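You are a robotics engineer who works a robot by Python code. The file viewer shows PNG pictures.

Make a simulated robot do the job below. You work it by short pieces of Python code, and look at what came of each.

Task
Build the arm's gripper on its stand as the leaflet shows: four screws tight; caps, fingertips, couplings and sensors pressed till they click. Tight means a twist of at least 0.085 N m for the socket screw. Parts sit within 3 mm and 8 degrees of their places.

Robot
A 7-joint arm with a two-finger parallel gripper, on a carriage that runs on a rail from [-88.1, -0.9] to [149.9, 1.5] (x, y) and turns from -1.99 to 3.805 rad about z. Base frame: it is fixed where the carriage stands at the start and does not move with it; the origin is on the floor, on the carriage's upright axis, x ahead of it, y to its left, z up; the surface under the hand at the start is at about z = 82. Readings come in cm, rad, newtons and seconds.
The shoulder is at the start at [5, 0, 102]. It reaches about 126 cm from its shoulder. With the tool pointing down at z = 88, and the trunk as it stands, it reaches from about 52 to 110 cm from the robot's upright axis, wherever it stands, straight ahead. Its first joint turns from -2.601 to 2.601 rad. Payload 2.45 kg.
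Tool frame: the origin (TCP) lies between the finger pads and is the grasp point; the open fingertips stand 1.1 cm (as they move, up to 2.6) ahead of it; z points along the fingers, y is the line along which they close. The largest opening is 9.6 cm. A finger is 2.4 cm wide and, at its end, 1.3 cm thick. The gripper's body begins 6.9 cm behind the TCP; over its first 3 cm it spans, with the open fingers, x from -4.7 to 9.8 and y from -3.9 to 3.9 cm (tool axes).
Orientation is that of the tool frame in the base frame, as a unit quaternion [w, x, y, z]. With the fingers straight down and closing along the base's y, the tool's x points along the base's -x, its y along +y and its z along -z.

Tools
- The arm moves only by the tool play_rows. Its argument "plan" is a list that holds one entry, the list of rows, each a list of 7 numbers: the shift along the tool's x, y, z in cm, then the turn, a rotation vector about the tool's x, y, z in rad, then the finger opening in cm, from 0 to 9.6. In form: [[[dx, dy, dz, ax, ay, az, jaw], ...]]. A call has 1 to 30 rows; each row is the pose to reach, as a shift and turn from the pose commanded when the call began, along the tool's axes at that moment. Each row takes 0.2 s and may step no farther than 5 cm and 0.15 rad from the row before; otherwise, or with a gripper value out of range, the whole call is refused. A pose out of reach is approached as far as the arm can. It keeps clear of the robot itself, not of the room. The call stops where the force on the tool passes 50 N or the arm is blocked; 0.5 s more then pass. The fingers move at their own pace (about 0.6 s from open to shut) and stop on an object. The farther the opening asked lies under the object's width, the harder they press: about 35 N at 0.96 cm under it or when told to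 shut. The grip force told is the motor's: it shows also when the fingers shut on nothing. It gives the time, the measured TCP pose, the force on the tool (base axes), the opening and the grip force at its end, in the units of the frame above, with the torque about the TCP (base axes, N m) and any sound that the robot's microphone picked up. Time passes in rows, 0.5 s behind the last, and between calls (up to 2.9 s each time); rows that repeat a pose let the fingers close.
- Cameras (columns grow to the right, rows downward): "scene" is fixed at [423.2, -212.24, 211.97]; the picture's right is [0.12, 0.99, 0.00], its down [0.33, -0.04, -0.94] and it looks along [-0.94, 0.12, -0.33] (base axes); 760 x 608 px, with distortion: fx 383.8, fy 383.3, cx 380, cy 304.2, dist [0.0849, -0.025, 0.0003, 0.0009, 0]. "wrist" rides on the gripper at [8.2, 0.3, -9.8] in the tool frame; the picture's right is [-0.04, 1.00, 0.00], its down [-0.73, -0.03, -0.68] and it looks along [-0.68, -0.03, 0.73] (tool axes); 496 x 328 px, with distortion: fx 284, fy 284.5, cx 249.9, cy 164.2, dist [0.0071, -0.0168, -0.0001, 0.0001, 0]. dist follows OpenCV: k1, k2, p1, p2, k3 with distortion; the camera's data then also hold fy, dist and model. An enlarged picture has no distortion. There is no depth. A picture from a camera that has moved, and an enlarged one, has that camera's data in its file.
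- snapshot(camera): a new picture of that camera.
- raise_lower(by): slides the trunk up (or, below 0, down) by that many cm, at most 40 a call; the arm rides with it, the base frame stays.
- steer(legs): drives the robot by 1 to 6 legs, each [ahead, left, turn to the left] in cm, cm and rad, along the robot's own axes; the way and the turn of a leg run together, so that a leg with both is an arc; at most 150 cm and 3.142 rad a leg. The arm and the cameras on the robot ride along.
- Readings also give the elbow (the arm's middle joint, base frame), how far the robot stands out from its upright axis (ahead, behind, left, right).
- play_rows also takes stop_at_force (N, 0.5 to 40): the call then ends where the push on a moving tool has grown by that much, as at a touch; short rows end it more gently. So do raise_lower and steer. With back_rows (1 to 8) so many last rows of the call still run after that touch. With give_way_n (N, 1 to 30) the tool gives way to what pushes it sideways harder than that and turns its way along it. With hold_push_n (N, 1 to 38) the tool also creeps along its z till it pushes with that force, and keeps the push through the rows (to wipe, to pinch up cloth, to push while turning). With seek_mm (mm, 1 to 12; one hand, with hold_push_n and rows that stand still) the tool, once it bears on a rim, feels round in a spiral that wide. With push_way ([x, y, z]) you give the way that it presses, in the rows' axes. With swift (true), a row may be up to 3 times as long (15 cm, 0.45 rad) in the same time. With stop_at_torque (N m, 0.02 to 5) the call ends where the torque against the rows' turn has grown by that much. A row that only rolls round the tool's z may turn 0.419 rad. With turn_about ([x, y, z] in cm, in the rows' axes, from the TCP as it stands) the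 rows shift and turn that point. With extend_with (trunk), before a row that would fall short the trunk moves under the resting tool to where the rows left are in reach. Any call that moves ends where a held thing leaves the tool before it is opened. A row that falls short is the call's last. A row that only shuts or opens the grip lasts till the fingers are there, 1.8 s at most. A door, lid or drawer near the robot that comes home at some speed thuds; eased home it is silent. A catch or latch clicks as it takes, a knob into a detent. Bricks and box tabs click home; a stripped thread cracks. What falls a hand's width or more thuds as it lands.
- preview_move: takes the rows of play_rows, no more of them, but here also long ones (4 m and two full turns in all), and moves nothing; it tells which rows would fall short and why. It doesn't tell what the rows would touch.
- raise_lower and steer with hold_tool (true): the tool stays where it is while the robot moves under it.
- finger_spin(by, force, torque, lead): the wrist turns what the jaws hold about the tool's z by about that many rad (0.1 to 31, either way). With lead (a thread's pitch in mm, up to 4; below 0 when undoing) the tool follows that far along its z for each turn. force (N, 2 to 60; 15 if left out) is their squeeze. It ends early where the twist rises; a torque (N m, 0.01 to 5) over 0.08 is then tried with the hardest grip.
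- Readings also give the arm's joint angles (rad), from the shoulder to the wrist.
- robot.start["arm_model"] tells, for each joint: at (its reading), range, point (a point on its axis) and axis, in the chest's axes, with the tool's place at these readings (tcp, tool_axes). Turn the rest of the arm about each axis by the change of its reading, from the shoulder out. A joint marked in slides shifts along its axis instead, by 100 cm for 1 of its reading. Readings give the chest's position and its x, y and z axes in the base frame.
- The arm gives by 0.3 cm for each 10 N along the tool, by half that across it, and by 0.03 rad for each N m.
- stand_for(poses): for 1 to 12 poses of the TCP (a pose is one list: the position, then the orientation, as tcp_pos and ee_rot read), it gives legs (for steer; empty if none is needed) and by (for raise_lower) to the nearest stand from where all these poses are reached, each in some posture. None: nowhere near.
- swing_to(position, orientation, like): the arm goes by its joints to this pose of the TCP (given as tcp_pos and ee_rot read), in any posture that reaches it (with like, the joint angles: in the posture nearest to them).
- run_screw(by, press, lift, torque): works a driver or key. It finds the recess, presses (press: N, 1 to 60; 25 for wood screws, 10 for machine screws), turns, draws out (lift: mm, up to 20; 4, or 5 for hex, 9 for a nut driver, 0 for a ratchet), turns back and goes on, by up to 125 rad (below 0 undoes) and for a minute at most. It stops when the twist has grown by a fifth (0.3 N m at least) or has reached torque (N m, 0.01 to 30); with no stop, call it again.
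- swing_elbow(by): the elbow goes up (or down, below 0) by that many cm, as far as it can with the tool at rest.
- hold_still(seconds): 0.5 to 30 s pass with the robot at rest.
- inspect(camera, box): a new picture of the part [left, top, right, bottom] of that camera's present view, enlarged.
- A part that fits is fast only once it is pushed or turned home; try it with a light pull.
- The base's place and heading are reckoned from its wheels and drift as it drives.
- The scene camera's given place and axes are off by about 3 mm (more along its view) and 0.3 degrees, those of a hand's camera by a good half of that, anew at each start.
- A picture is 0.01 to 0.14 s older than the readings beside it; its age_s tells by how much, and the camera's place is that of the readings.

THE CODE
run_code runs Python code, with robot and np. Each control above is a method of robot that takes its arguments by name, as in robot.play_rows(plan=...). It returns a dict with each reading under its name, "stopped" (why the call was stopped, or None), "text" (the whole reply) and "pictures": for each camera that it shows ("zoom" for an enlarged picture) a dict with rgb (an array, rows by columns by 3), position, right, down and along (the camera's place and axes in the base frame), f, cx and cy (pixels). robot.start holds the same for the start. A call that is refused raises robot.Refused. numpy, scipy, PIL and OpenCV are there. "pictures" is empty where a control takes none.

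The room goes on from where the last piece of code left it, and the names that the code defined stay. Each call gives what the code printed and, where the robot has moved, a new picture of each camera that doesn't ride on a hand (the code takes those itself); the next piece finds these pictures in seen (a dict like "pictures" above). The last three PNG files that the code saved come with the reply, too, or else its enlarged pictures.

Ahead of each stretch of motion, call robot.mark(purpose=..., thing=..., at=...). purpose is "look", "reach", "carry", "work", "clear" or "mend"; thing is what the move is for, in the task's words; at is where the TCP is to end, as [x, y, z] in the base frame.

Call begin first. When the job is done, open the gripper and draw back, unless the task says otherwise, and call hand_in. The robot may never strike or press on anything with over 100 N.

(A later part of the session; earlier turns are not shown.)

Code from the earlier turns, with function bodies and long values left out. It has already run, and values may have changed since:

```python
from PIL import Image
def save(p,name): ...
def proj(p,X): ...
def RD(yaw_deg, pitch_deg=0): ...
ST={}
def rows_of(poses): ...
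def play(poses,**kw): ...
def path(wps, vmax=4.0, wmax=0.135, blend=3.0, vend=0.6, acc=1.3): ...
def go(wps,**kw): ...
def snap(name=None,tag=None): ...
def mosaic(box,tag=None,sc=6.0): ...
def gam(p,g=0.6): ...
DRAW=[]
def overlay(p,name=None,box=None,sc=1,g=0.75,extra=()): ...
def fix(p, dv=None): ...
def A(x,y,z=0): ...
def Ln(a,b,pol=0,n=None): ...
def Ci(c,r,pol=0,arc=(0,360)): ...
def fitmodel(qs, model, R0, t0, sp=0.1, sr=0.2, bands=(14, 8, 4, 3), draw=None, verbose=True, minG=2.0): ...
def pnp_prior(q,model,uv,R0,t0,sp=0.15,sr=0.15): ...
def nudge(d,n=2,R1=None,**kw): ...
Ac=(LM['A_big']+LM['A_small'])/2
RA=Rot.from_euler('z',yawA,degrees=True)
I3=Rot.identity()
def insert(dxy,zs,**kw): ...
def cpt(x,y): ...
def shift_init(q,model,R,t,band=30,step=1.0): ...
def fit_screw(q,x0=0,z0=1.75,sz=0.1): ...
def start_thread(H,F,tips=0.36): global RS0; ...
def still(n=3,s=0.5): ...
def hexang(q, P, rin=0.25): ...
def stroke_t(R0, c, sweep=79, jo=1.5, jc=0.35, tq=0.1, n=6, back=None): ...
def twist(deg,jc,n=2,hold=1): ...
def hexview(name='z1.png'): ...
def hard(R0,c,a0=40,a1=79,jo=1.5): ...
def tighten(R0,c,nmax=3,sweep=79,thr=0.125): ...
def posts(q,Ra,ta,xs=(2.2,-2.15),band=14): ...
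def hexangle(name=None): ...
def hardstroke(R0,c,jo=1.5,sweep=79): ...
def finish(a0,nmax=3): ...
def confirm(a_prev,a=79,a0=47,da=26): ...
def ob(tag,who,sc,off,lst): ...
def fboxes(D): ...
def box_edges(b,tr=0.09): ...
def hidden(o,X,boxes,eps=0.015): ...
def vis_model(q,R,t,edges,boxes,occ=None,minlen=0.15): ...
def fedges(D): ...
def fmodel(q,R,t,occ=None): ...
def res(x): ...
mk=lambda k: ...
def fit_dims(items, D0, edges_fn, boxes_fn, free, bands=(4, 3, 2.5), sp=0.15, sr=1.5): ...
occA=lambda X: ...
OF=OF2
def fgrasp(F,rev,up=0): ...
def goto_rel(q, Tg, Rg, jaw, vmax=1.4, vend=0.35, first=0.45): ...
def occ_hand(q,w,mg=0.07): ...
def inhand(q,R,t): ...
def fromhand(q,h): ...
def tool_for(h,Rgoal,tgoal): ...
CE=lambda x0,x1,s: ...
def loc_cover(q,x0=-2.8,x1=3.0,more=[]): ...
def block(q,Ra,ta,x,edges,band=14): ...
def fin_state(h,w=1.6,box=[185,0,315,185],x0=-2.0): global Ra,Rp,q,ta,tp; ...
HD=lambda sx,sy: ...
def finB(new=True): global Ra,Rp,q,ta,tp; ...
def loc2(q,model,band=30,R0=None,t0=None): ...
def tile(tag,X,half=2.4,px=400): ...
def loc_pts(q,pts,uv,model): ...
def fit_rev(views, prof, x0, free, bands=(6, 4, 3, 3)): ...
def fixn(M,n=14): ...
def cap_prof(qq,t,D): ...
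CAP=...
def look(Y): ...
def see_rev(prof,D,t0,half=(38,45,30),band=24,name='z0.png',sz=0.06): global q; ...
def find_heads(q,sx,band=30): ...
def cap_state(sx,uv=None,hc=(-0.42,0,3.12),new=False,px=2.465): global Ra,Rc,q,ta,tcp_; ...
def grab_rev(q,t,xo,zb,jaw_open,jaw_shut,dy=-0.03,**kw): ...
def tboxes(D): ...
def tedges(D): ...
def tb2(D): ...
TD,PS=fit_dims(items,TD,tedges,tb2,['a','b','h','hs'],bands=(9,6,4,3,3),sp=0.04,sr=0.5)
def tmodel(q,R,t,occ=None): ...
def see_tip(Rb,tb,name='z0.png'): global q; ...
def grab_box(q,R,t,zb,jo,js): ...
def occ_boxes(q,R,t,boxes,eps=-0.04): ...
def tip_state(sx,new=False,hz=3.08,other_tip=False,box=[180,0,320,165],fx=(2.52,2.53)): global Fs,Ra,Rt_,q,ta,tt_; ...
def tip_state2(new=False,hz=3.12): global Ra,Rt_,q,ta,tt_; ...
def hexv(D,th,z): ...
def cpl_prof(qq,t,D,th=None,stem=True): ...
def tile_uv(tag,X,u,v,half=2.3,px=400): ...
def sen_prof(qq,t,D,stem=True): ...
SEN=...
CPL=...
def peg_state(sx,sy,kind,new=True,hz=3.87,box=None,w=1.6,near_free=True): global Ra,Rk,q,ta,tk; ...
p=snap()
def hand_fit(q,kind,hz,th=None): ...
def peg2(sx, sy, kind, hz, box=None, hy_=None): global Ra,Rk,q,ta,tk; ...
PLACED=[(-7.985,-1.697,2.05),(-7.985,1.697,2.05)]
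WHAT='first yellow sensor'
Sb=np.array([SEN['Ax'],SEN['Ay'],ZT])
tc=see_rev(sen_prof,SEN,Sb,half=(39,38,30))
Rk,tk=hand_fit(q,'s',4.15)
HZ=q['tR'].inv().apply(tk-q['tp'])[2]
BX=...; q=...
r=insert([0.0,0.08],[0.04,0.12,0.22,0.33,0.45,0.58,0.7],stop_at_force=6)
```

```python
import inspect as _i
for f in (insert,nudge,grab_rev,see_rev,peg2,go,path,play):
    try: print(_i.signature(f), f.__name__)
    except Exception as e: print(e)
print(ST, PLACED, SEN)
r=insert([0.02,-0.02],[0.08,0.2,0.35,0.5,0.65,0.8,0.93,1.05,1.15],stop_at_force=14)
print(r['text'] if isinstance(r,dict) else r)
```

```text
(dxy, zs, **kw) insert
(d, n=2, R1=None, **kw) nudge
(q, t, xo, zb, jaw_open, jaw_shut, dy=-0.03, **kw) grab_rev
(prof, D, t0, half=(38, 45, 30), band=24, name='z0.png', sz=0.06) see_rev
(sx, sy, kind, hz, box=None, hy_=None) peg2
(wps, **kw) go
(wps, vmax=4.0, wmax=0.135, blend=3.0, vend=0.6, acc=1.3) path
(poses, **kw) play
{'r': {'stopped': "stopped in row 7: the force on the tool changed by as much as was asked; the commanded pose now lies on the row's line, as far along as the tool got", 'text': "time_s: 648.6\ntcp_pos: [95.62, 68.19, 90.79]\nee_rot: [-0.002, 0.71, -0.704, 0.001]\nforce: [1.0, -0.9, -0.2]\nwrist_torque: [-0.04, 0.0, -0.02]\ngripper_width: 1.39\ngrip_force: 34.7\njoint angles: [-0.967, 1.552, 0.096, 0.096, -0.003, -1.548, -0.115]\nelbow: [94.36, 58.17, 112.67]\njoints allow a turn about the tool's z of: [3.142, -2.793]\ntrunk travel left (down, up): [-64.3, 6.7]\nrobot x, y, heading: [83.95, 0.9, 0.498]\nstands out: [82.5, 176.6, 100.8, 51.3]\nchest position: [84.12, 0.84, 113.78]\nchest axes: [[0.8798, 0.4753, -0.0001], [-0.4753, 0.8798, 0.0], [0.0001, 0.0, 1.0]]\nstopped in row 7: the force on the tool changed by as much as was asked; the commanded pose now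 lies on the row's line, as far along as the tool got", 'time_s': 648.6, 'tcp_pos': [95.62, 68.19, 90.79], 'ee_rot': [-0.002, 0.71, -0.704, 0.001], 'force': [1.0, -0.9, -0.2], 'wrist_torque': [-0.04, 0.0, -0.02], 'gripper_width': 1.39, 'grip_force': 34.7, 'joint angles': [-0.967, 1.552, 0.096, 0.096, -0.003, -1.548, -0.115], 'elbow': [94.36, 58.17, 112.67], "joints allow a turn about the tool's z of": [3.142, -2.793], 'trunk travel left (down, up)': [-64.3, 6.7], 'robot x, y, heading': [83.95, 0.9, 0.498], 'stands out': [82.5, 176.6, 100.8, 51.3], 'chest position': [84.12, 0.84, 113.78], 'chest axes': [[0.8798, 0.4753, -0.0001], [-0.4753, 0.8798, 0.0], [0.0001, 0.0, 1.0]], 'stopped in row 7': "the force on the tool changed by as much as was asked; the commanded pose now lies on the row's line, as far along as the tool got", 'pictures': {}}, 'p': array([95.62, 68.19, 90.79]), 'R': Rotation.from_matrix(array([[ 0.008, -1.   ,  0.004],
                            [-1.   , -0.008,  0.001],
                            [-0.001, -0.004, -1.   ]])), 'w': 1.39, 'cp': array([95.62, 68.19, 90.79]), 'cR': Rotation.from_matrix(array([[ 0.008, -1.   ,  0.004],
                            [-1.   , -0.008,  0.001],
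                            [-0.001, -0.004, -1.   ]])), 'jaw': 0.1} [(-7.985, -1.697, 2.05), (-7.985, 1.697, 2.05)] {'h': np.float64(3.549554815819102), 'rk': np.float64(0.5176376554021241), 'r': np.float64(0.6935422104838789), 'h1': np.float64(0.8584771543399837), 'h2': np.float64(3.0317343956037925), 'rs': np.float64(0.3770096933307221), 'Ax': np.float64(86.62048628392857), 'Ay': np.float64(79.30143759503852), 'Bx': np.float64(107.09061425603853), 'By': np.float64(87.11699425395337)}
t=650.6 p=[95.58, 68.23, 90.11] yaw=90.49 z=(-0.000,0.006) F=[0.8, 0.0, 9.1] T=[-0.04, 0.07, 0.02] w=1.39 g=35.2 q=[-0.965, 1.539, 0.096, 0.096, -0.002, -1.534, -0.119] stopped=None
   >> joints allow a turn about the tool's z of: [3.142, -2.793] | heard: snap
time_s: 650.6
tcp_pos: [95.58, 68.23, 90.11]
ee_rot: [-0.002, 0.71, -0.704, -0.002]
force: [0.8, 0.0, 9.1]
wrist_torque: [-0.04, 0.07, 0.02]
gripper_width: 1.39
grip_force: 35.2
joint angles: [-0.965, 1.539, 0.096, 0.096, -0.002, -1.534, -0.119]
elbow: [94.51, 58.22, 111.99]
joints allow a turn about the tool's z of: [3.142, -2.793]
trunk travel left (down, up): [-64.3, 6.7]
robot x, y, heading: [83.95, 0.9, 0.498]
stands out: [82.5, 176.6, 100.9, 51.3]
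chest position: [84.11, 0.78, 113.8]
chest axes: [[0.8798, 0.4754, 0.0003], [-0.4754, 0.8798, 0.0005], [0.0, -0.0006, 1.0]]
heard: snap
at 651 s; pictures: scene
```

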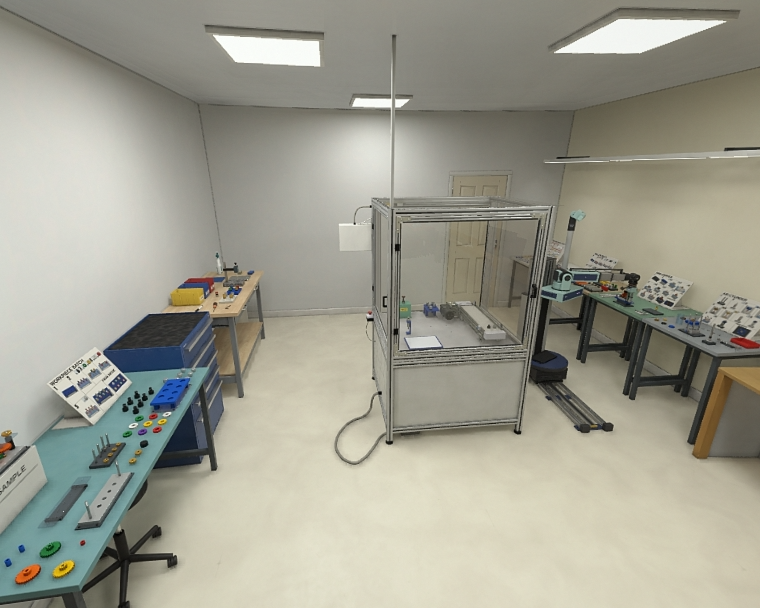

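```python
import os
print(Sb, tc, ST['cp'])
PLACED.append((7.985,-1.697,2.7))
Sb=np.array([SEN['Bx'],SEN['By'],Sb[2]])
c0=ST['cp'].copy(); R0=ST['cR']
robot.mark(purpose='clear',thing='first yellow sensor',at=[float(c0[0]),float(c0[1]),93.5])
c1=c0+[0,0,0.38]
play([(c1,R0,0.1),(c1,R0,2.3),(c1+[0,0,0.8],R0,2.3),(c1+[0,0,2.0],R0,2.3)])
WHAT='second yellow sensor'
PG=Sb+[0,0,7.15]
robot.mark(purpose='reach',thing=WHAT,at=[float(v) for v in Sb+[0,0,4.12]])
go([(c1+[0,0,4.2],R0,2.3),(np.r_[PG[:2],92.5],RD(90),2.3),(PG,RD(90),2.3)],blend=2.0)
tc=see_rev(sen_prof,SEN,Sb,half=(39,38,30)); print(tc, tc-Sb)
```

```text
[86.62  79.301 81.9  ] [86.536 79.392 81.902] [95.64 68.17 89.64]
t=652.1 p=[95.64, 68.28, 92.09] yaw=90.49 z=(-0.000,0.006) F=[-0.9, -0.4, 0.4] T=[0.02, -0.01, 0.0] w=2.27 g=0.0 q=[-0.967, 1.569, 0.096, 0.096, -0.002, -1.564, -0.117] stopped=None
   >> joints allow a turn about the tool's z of: [3.142, -2.793]
t=654.6 p=[106.97, 87.29, 89.22] yaw=90.00 z=(-0.003,0.003) F=[0.1, -0.1, -0.2] T=[-0.03, 0.01, -0.02] w=2.23 g=0.0 q=[-0.857, 1.536, 0.201, 0.201, 0.0, -1.534, -0.218] stopped=None
   >> joints allow a turn about the tool's z of: [3.142, -2.793]
fit t [107.033  87.172  81.889] d [ 0.003 -0.004 -0.011] rot [ 0.062 -0.003 -0.   ] sd [0.004 0.016 0.032] [0.087 0.088 0.01 ] med 0.33 inl 0.78
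in tool [0.183 0.024 7.176]
[107.033  87.172  81.889] [-0.058  0.055 -0.011]
at 655 s; pictures: scene, z0.png
```

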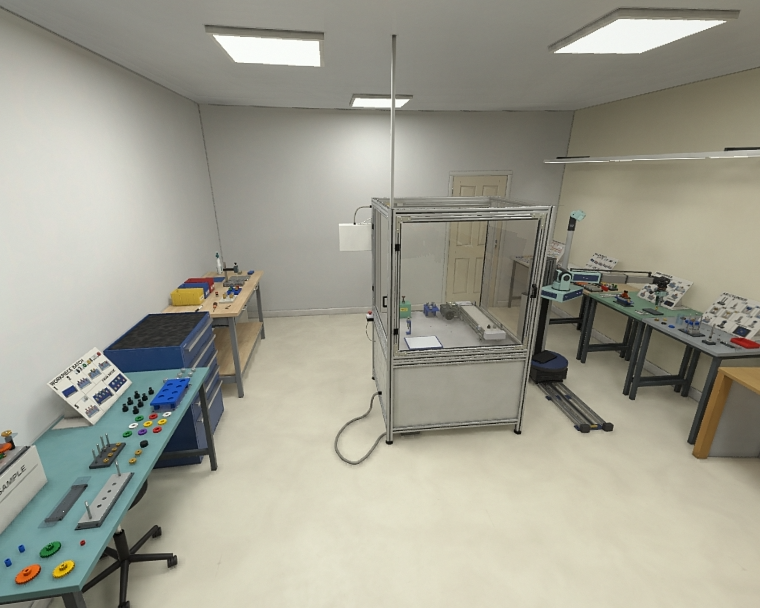

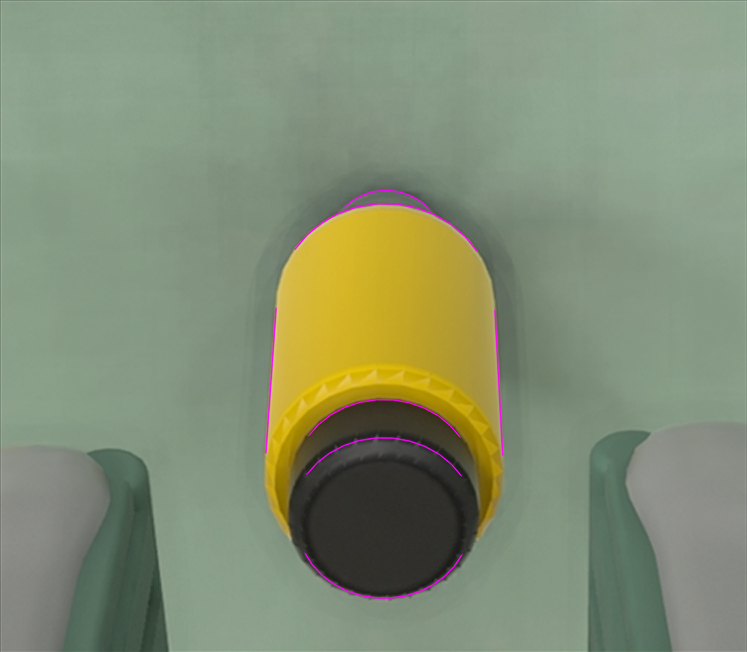

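```python
r=grab_rev(q,tc,0,4.12,2.2,0.1)
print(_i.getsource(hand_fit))
print(hand_fit(fix(mosaic([190,50,340,175])),'s',4.12) if False else '')
p=fix(snap()); save(p['rgb'],'w0.png') if 'rgb' in p else None
```

```text
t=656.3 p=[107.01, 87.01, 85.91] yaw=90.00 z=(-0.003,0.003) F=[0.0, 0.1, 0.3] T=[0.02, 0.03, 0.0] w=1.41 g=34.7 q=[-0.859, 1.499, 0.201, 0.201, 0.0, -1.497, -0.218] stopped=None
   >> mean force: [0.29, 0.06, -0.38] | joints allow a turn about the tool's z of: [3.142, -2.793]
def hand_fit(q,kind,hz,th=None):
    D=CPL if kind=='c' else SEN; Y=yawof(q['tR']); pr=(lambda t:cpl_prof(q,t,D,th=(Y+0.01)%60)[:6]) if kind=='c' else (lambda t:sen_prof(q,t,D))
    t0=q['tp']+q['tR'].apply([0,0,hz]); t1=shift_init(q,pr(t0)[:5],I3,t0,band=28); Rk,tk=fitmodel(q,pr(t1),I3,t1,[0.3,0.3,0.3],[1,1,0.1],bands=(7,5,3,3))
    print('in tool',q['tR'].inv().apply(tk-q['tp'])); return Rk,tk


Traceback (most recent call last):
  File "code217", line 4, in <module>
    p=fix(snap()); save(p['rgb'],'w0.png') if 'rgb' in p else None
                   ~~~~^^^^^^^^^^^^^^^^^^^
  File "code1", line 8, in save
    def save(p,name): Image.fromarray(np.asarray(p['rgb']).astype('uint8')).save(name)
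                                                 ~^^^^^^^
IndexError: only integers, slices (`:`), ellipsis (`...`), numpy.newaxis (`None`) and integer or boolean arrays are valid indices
at 656 s; pictures: scene
```

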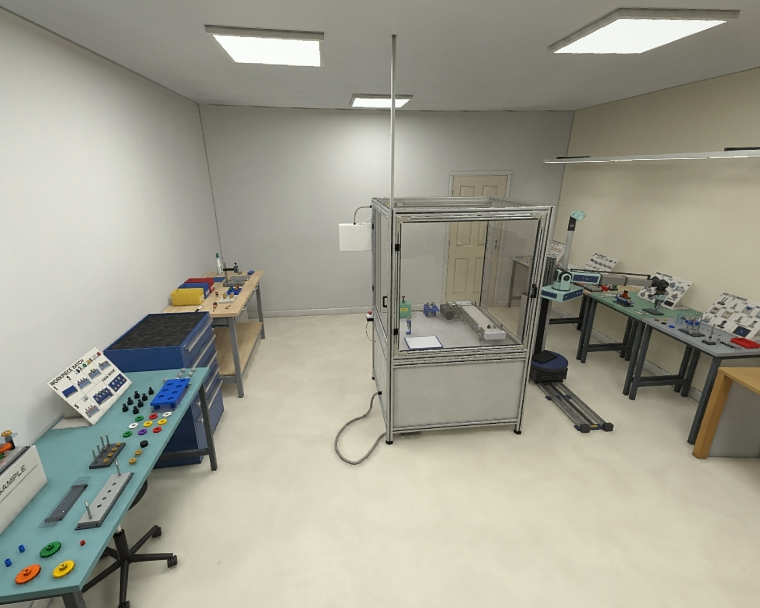

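```python
q=fix(mosaic([205,60,300,175])); DRAW.clear(); Rk,tk=hand_fit(q,'s',4.12); overlay(q,'z1.png',sc=1.2)
hzz=float(q['tR'].inv().apply(tk-q['tp'])[2]); print(hzz, q['tp'], 81.9-q['tp'][2])
HOV=A(7.985,1.697+0.15,0.6)+[0,0,4.15]
robot.mark(purpose='carry',thing=WHAT,at=[float(v) for v in A(7.985,1.697,-0.86)+[0,0,4.12]])
c0=ST['cp'].copy()
go([(c0+[0,0,7.5],ST['cR'],0.1),(HOV+[0,0,2.2],RD(90.5),0.1),(HOV,RD(90.5),0.1)],blend=2.5,vend=0.35)
d=peg2(1,1,'s',4.15,box=[190,10,340,175])
```

```text
fit t [106.966  87.186  81.759] d [ 0.014  0.041 -0.114] rot [-0.715  0.054  0.   ] sd [0.008 0.026 0.047] [0.218 0.211 0.1  ] med 1.00 inl 0.54
in tool [-0.19  -0.02   4.234]
4.233913520824256 [106.948  86.994  85.993] -4.093142177139043
t=658.9 p=[95.63, 71.85, 91.73] yaw=90.49 z=(-0.001,0.001) F=[0.1, -0.5, -0.6] T=[0.01, -0.01, -0.01] w=1.41 g=35.3 q=[-0.97, 1.566, 0.115, 0.115, 0.003, -1.564, -0.115] stopped=None
   >> joints allow a turn about the tool's z of: [2.967, -2.793]
fit t [87.769 70.161 86.584] d [ 0.033  0.166 -0.273] rot [0.023 0.024 0.012] sd [0.002 0.011 0.021] [0.098 0.097 0.065] med 0.79 inl 0.56
asm shift [ 0.056  0.385 -0.273]
in tool [-0.144 -0.025  4.15 ] stem end from hole [0.069 0.232 1.094] tilt [-0.391  0.096]
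at 659 s; pictures: scene, z1.png, z0.png
```

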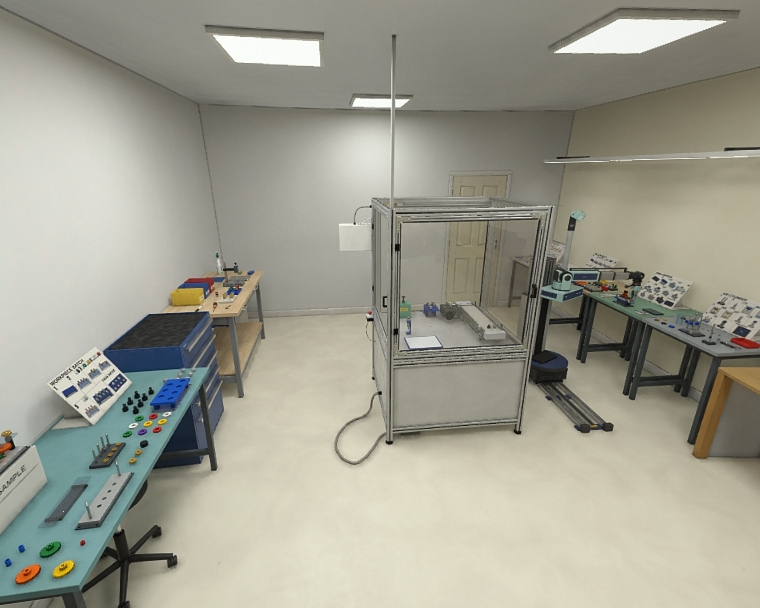

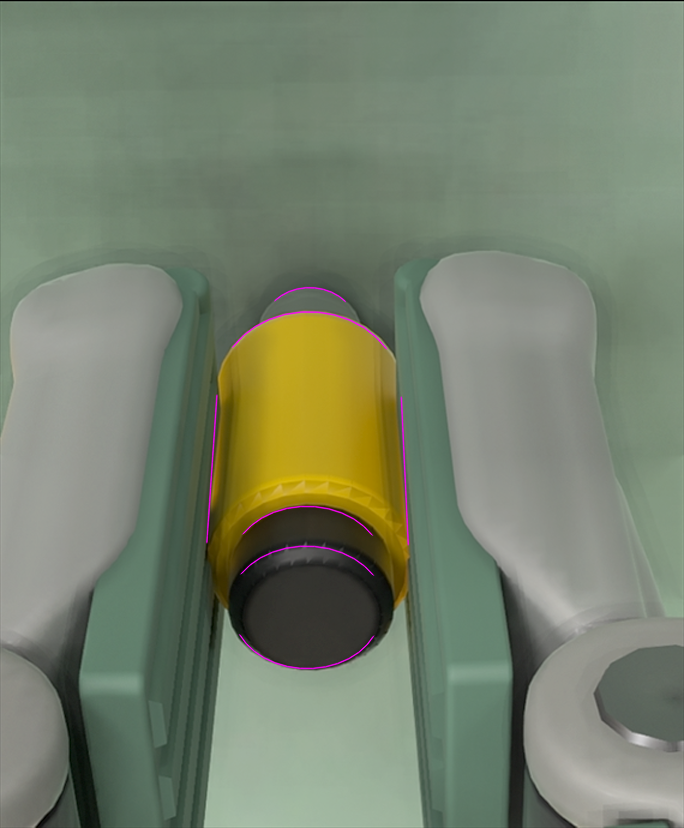

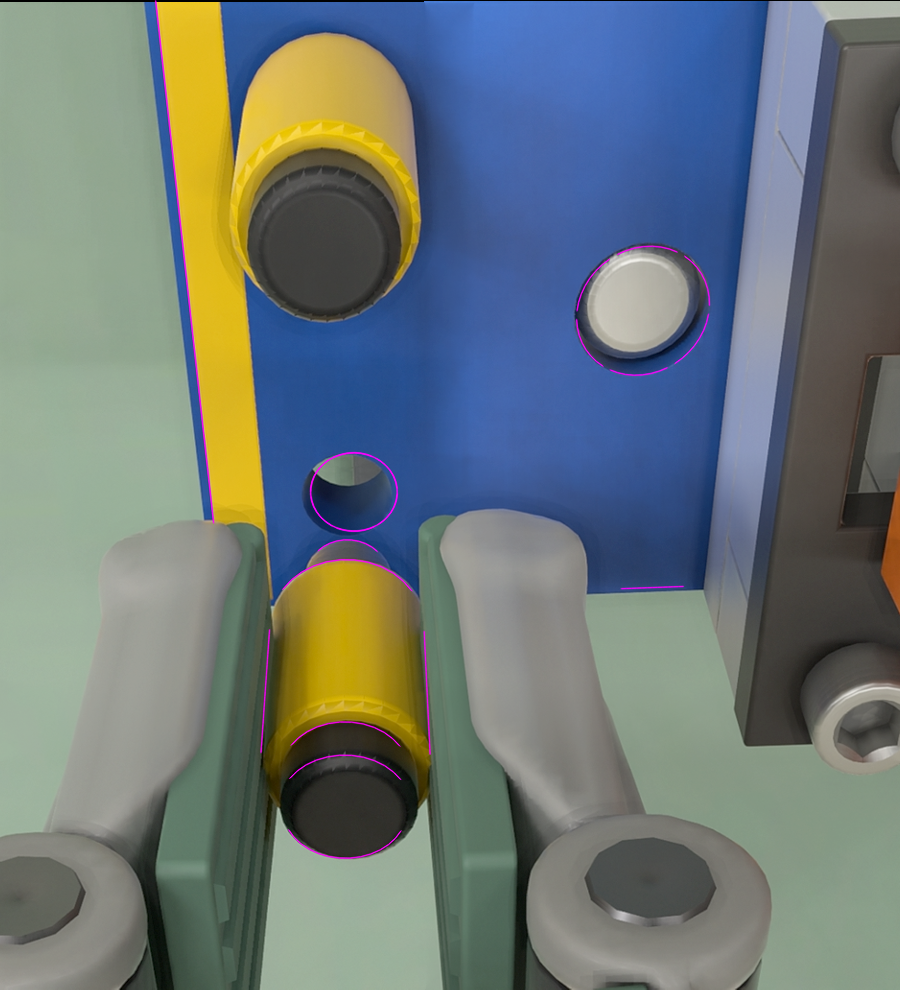

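```python
def refit(q,uvh,uvp,hz=4.15,arc=(0,360)):
    DRAW.clear()
    t0=q['tp']+q['tR'].apply([0,0,hz]); t1=shift_init(q,sen_prof(q,t0,SEN)[:5],I3,t0,band=28)
    Rk,tk=fitmodel(q,sen_prof(q,t1,SEN),I3,t1,[0.3,0.3,0.012],[0.3,0.3,0.1],bands=(7,5,3,3),verbose=False)
    mo=[Ci((7.985,1.697,0),.424,arc=arc),Ci((5.291,0,0),.598),Ln([9.39,-2.8,0],[9.39,1.5,0]),Ln([4.6,2.893,0],[5.6,2.893,0])]
    Ra,ta=loc_pts(q,[(7.985,1.697,0),(5.291,0,0)],[uvh,uvp],mo)
    Hn=ta+Ra.apply([7.985,1.697,0]); d=Ra.inv().apply(tk-Hn); print('in tool',q['tR'].inv().apply(tk-q['tp']),'stem end from hole',d,'hole',Hn)
    overlay(q,'z0.png'); return d
d=refit(q,(349,494),(642,309)); print(ST['cp'],q['tp'])
```

```text
fit t [87.824 70.014 86.885] d [ 0.012 -0.006  0.038] rot [ 0.048 -0.002 -0.008] sd [0.002 0.009 0.017] [0.09  0.092 0.058] med 0.22 inl 0.92
asm shift [0.111 0.238 0.028]
in tool [-0.146 -0.028  4.149] stem end from hole [0.02  0.379 0.788] hole [95.792 71.788 86.889]
[95.681 71.694 91.607] [95.791 72.011 91.826]
at 659 s; pictures: z0.png
```

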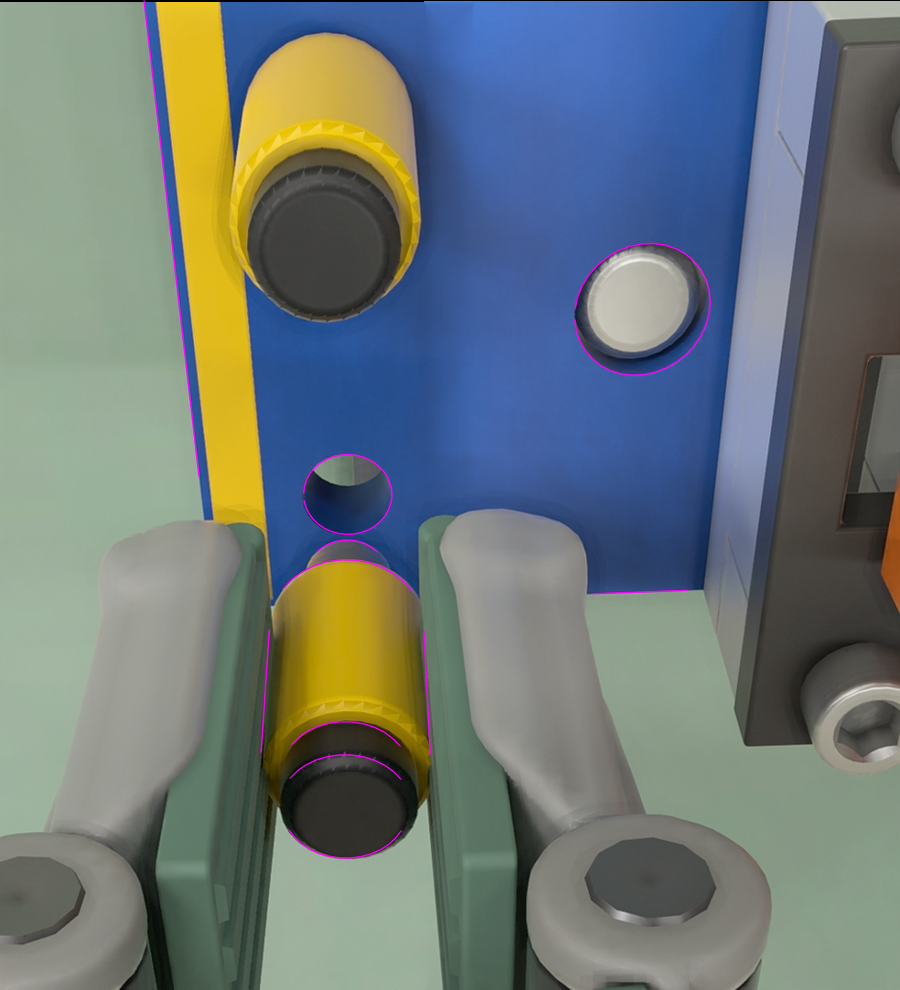

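```python
nudge([-0.02,-0.37,-0.46],2)
q=fix(mosaic([190,10,340,175]))
DRAW.clear()
hz=4.15
t0=q['tp']+q['tR'].apply([-0.146,-0.028,hz])
Rk,tk=fitmodel(q,sen_prof(q,t0,SEN),I3,t0,[0.3,0.3,0.012],[0.3,0.3,0.1],bands=(7,5,3,3),verbose=False)
print(q['tR'].inv().apply(tk-q['tp']), q['tp'])
overlay(q,'z0.png')
```

```text
t=659.9 p=[95.6, 71.5, 91.23] yaw=90.49 z=(-0.003,-0.000) F=[-0.1, 0.0, -0.3] T=[-0.04, -0.02, 0.01] w=1.41 g=35.3 q=[-0.969, 1.557, 0.113, 0.113, 0.003, -1.557, -0.115] stopped=None
   >> joints allow a turn about the tool's z of: [2.967, -2.793]
[-0.147 -0.027  4.148] [95.608 71.391 91.258]
at 660 s; pictures: scene, z0.png
```

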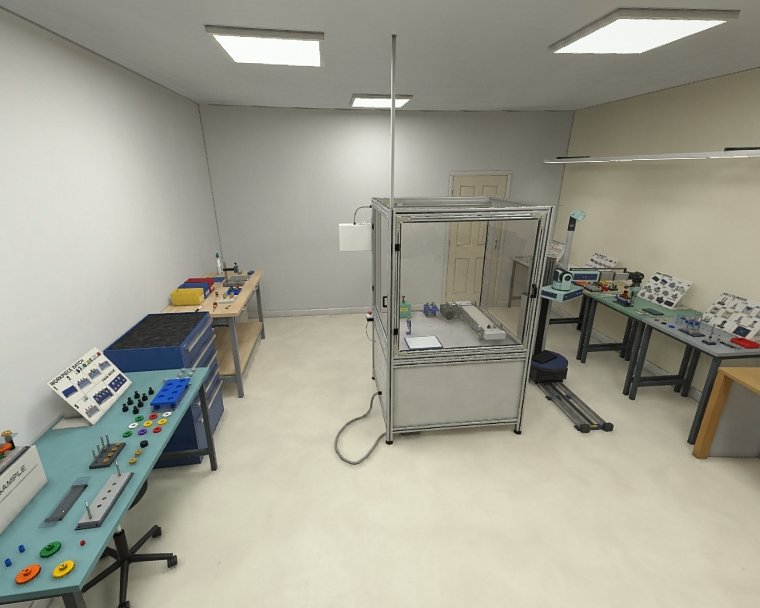

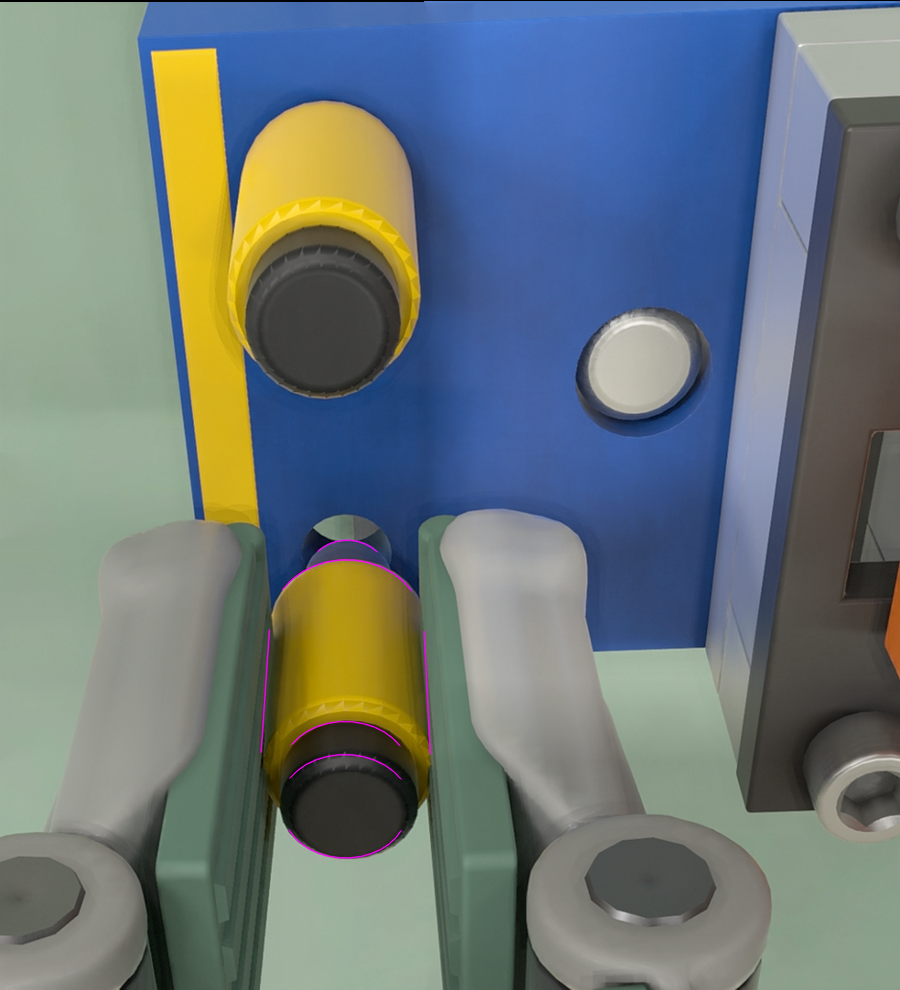

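```python
DRAW.clear()
mo=[Ci((7.985,1.697,0),.424,arc=(200,340)),Ci((5.291,0,0),.598),Ln([9.39,-2.8,0],[9.39,1.0,0]),Ln([4.6,2.893,0],[5.6,2.893,0]),Ln([4.8,-2.893,0],[9.2,-2.893,0])]
Ra,ta=loc_pts(q,[(7.985,1.697,0),(5.291,0,0)],[(346,554),(643,371)],mo)
Hn=ta+Ra.apply([7.985,1.697,0]); d=Ra.inv().apply(tk-Hn); print('stem end from hole',d)
overlay(q,'z0.png',box=[100,0,800,700],sc=1.3)
```

```text
fit t [87.657 69.729 86.834] d [-0.007  0.027 -0.026] rot [ 0.053  0.025 -0.029] sd [0.002 0.007 0.014] [0.086 0.092 0.052] med 0.21 inl 0.95
asm shift [-0.055 -0.047 -0.023]
stem end from hole [-0.004  0.039  0.276]
at 660 s; pictures: z0.png
```

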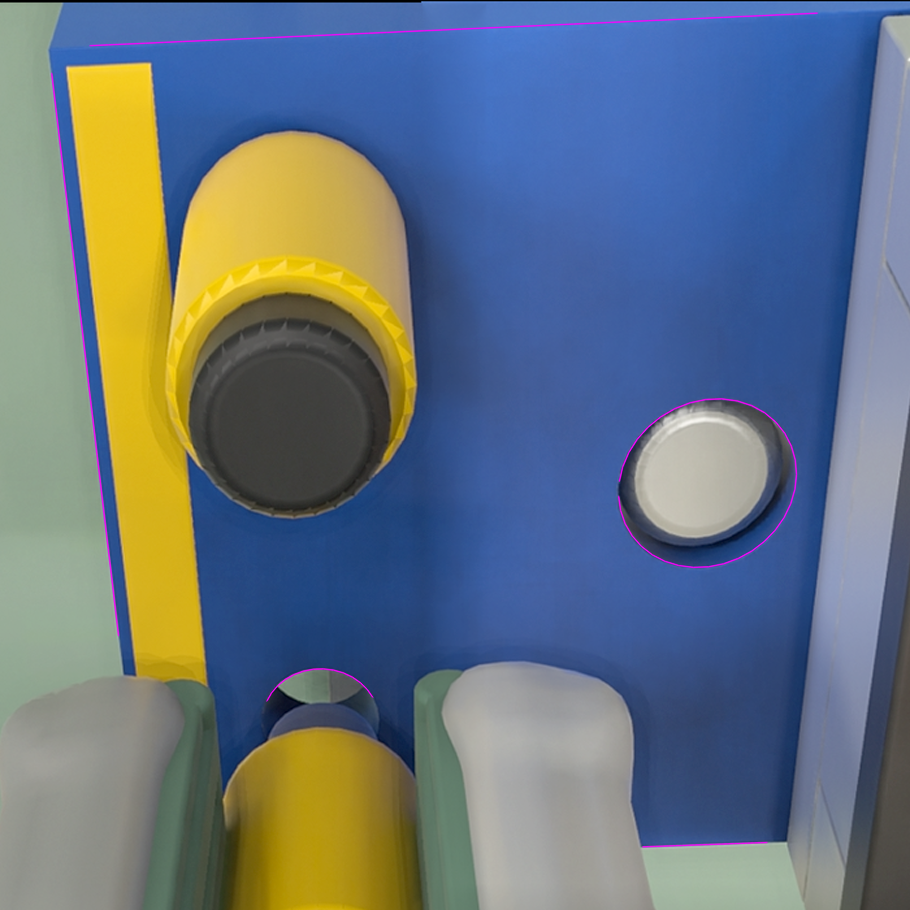

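```python
robot.mark(purpose='work',thing=WHAT,at=[float(v) for v in ST['cp']+[0,-0.04,-1.14]])
r=insert([0.0,-0.045],[0.12,0.26,0.42,0.6,0.78,0.96,1.12,1.27,1.41,1.53],stop_at_force=14)
```

```text
t=662.1 p=[95.7, 71.5, 90.2] yaw=90.49 z=(-0.006,0.003) F=[-0.5, 0.4, 8.6] T=[0.0, 0.05, -0.01] w=1.41 g=34.9 q=[-0.969, 1.539, 0.113, 0.113, 0.007, -1.538, -0.117] stopped=None
   >> joints allow a turn about the tool's z of: [3.142, -2.793] | heard: snap
at 662 s; pictures: scene
```

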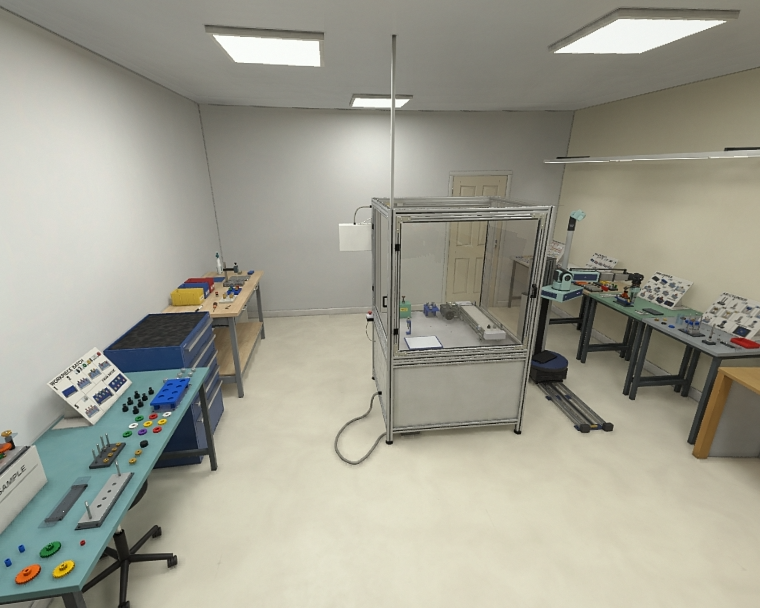

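```python
PLACED.append((7.985,1.697,2.7))
c0=ST['cp'].copy(); R0=ST['cR']; c1=c0+[0,0,0.38]
END=np.array([91.0,68.0,106.0])
pv=robot.preview_move(plan=[rows_of([(c1+[0,0,8],R0,3.0),(END,R0,8.0)])]); print(pv['text'])
print(q['position']-q['tp'], q['along'])
```

```text
every row is in reach
[-0.345 -8.339  9.852] [ 0.02   0.681 -0.732]
at 662 s; pictures: scene
```

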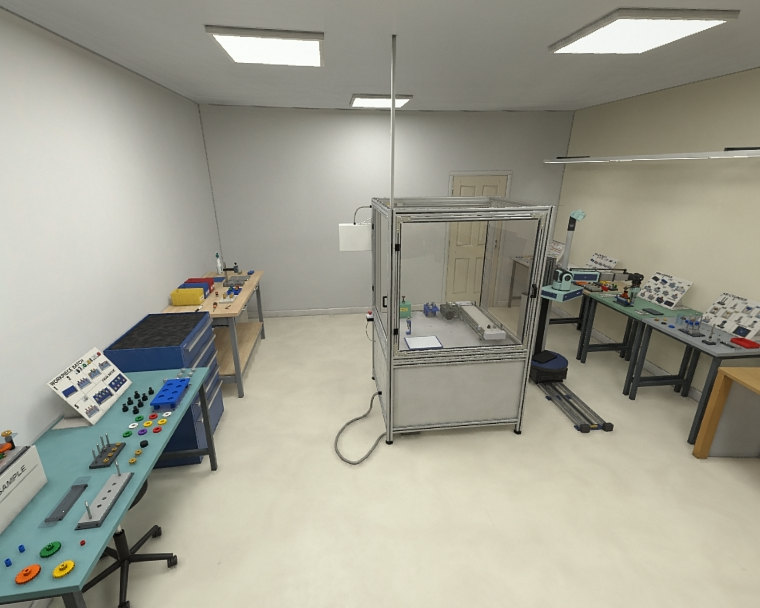

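```python
END=np.array([89.5,63.5,106.0])
print(robot.preview_move(plan=[rows_of([(c1+[0,0,9],R0,4.0),(END,R0,9.0)])])['text'])
robot.mark(purpose='clear',thing=WHAT,at=[float(v) for v in END])
ps=[(c1,R0,0.1),(c1,R0,2.3),(c1+[0,0,0.8],R0,2.3),(c1+[0,0,2.0],R0,2.3)]
sv=dict(ST); ST['cp']=c1+[0,0,2.0]; ST['jaw']=2.3
ps2=path([(c1+[0,0,5.0],R0,2.6),(c1+[0,0,11.0],R0,5.5),(END,R0,9.0)],blend=3.0)
ST['cp']=sv['cp']; ST['jaw']=sv['jaw']
print(len(ps2)); r=play(ps+ps2)
p=fix(snap()); save(gam(p,0.75),'w0.png')
P=proj(p,np.array([A(x,y,z) for x in(-10.5,10.5) for y in(-3.5,3.5) for z in(-5,3)]+[A(0,0,9.5)])); bx=[max(0,int(P[:,0].min())),max(0,int(P[:,1].min())),int(P[:,0].max()),int(P[:,1].max())]; print(bx)
q=fix(mosaic(bx)); DRAW.clear(); overlay(q,'z0.png')
```

```text
every row is in reach
8
t=665.2 p=[89.58, 63.66, 106.02] yaw=90.32 z=(-0.003,0.003) F=[0.0, -0.2, -0.2] T=[0.03, 0.0, -0.01] w=9.01 g=0.1 q=[-1.056, 1.796, 0.079, 0.079, 0.003, -1.792, -0.026] stopped=None
   >> joints allow a turn about the tool's z of: [2.967, -2.967]
[156, 27, 382, 133]
at 665 s; pictures: scene, w0.png, z0.png
```

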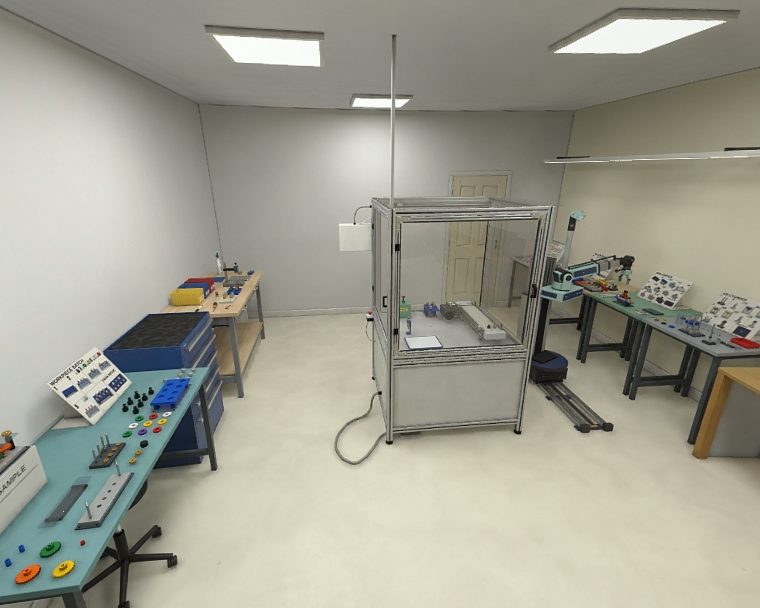

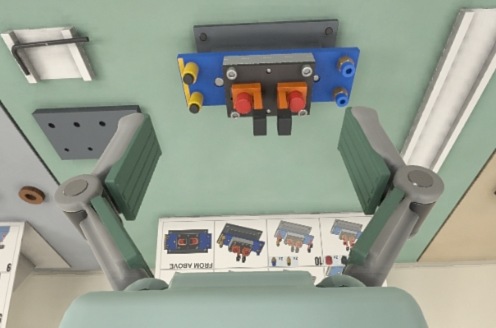

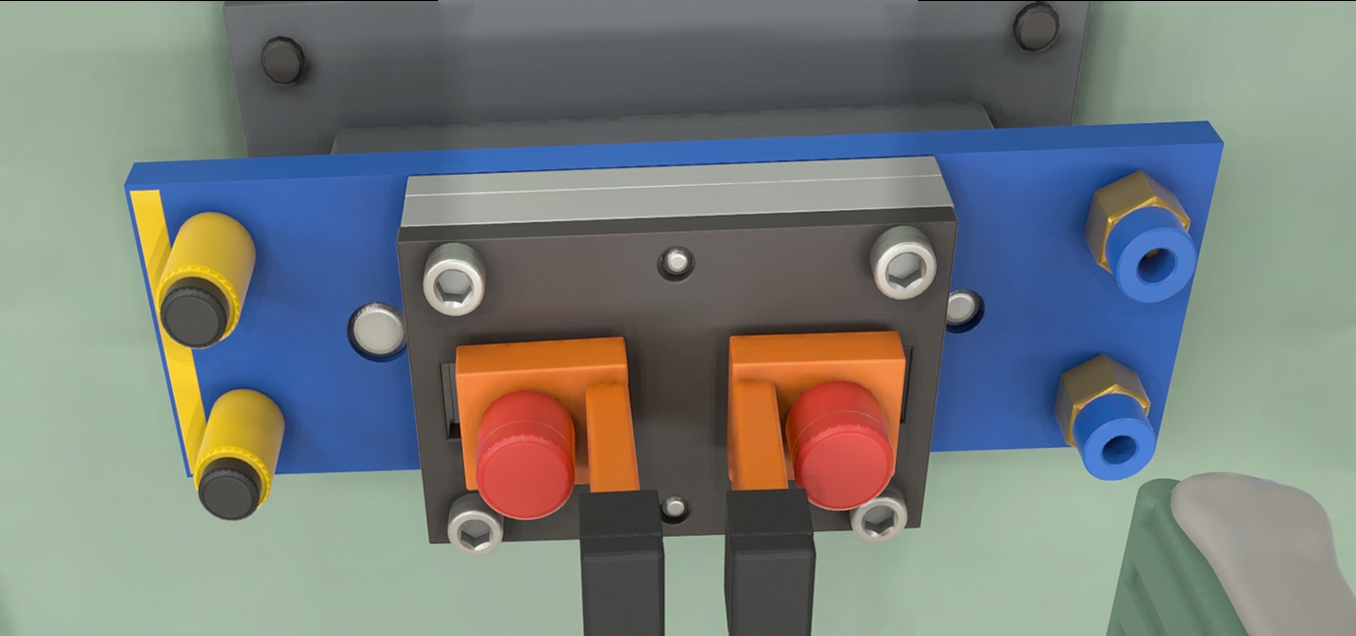

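```python
print(CAP,CPL)
ql=fix(mosaic([155,212,275,275])); im=Image.fromarray(np.ascontiguousarray(gam(ql,0.9)['rgb'][::-1,::-1])).resize((1440,756),Image.LANCZOS); im.save('z1.png')
q=fix(mosaic([165,35,372,145])); im=Image.fromarray(np.ascontiguousarray(gam(q,0.7)['rgb'][::-1,::-1])); im.save('z0.png')
```

```text
{'h': np.float64(1.4919751750238142), 'ri': np.float64(0.6736452749591797), 'r': np.float64(0.7891519689064299), 'ch': np.float64(0.10817870040340126), 'Ax': np.float64(94.86362732543968), 'Ay': np.float64(75.59191650831379), 'Bx': np.float64(98.70664872783577), 'By': np.float64(74.87316096848453)} {'h': np.float64(2.9270954159488274), 'r': np.float64(0.6453530419118949), 'rb': np.float64(0.29520357900170474), 'h1': np.float64(0.9248387920067724), 'h2': np.float64(2.0643343895920387), 'R': np.float64(0.8096698906009253), 'rs': np.float64(0.3751998720669197), 'Ax': np.float64(80.73868517819054), 'Ay': np.float64(89.1671566970071), 'Bx': np.float64(93.78795702291382), 'By': np.float64(64.18866806869153), 'thA': np.float64(29.57008158473679), 'thB': np.float64(32.04221505012088)}
at 665 s; pictures: z1.png, z0.png
```

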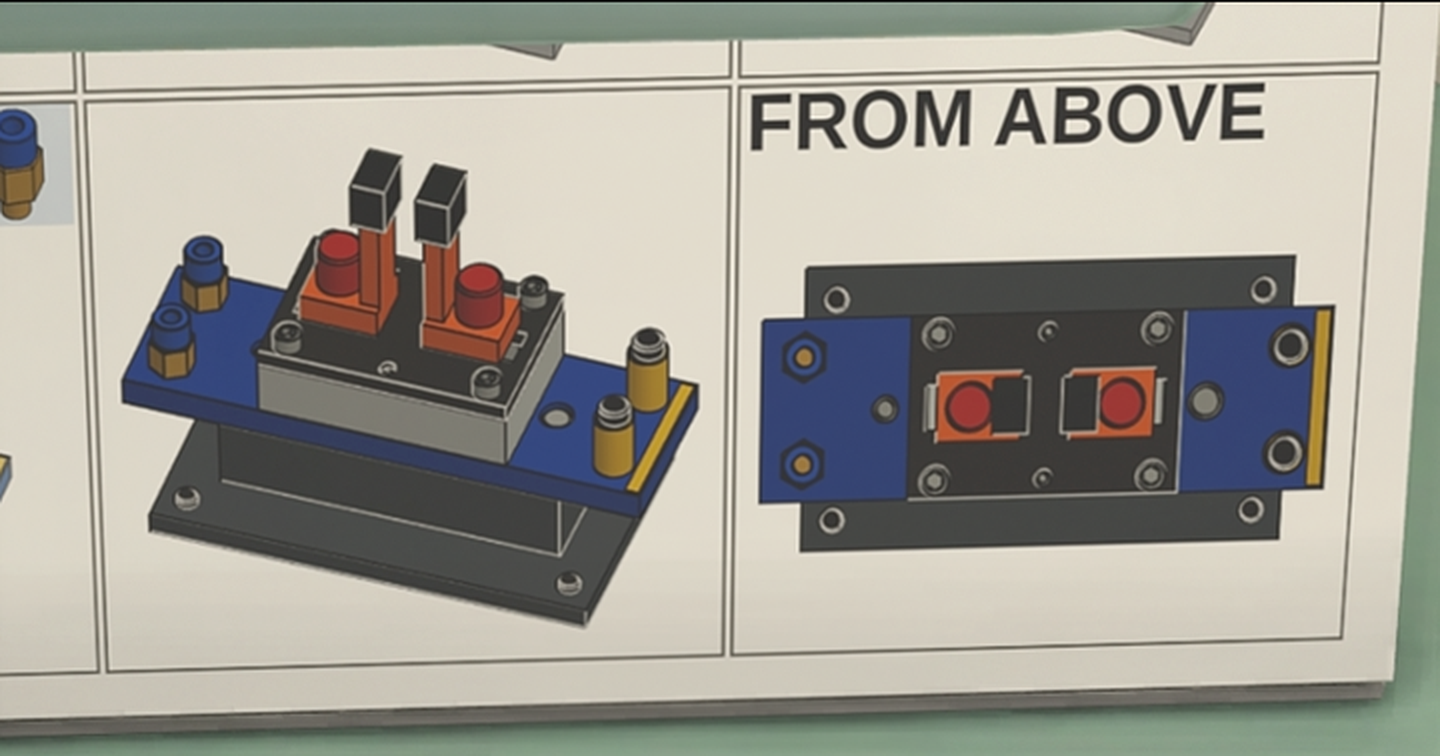

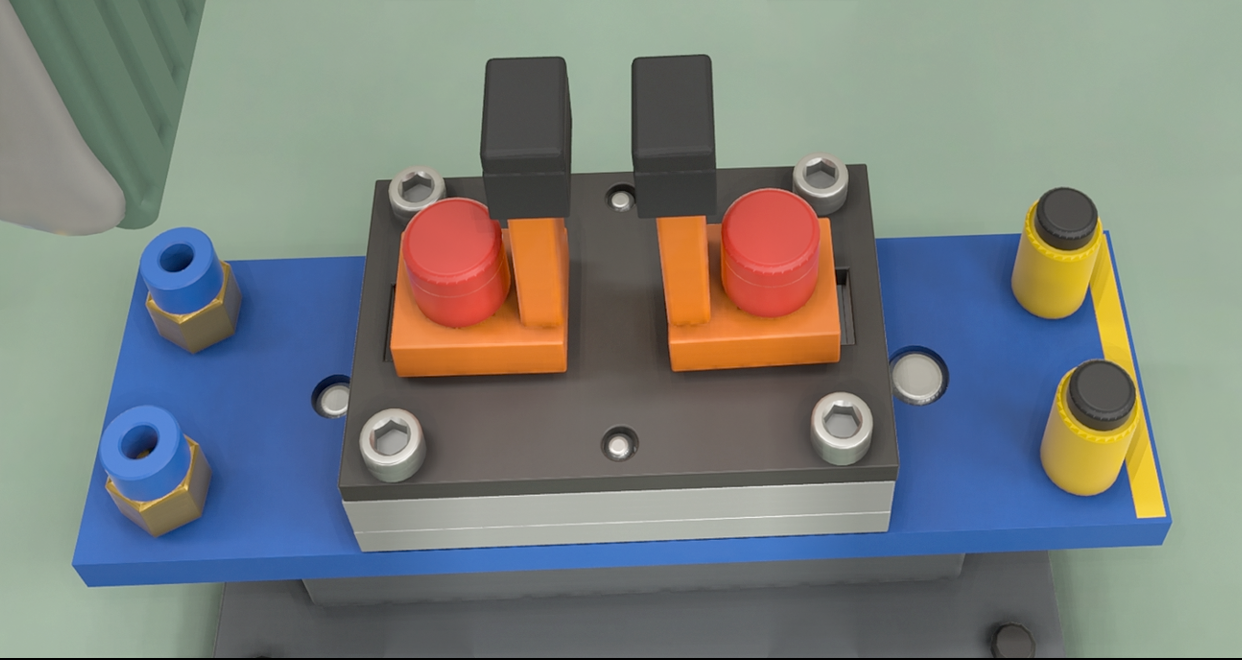

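```python
print(OF,TD)
DRAW.clear()
mo=[Ln([-9.2,-2.893,0],[-4.8,-2.893,0]),Ln([4.8,-2.893,0],[9.2,-2.893,0]),Ln([-7.0,2.893,0],[-4.8,2.893,0]),Ln([4.8,2.893,0],[7.0,2.893,0]),Ln([-9.39,-2.8,0],[-9.39,2.0,0]),Ci(cpt(0,-2.325),.284),Ci(cpt(0,2.325),.284),CE(-3.9,3.9,-1)]
H,W_=q['rgb'].shape[:2]
uv=[(W_-1-619,H-1-443),(W_-1-621,H-1-198)]
R_,t_=pnp_prior(q,np.array([cpt(0,-2.325),cpt(0,2.325)]),np.array(uv,float),RA,Ac,0.3,0.1)
Ra,ta=fitmodel(q,mo,R_,t_,0.2,0.5,bands=(6,4,3,3)); print('asm shift',ta-Ac, np.degrees((RA.inv()*Ra).as_rotvec()))
overlay(q,'z0.png')
```

```text
{'a': np.float64(1.0947638486861295), 'b': np.float64(1.6537140905803376), 'c': np.float64(1.0897238533798106), 'h0': np.float64(0.9503618192164807), 's': np.float64(0.5311073794439408), 'u0': np.float64(1.0936458128178603), 'uw': np.float64(0.7875439705619499), 'h1': np.float64(4.358674423270509), 't0': np.float64(1.1599486304545823), 't1': np.float64(1.595044553621603), 'tw': np.float64(0.45647152921128153), 'h2': np.float64(5.413603691840249)} {'a': np.float64(0.5862477168697212), 'b': np.float64(0.8946940700559998), 'h': np.float64(1.6622041367168356), 'hs': np.float64(1.2096200754833422), 'e': 0.025}
fit t [87.683 69.756 86.829] d [ 0.03  -0.017  0.045] rot [-0.054 -0.093 -0.302] sd [0.008 0.013 0.026] [0.07  0.102 0.05 ] med 0.12 inl 0.87
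asm shift [-0.03  -0.02  -0.028] [-0.059 -0.092 -0.336]
at 665 s; pictures: z0.png
```

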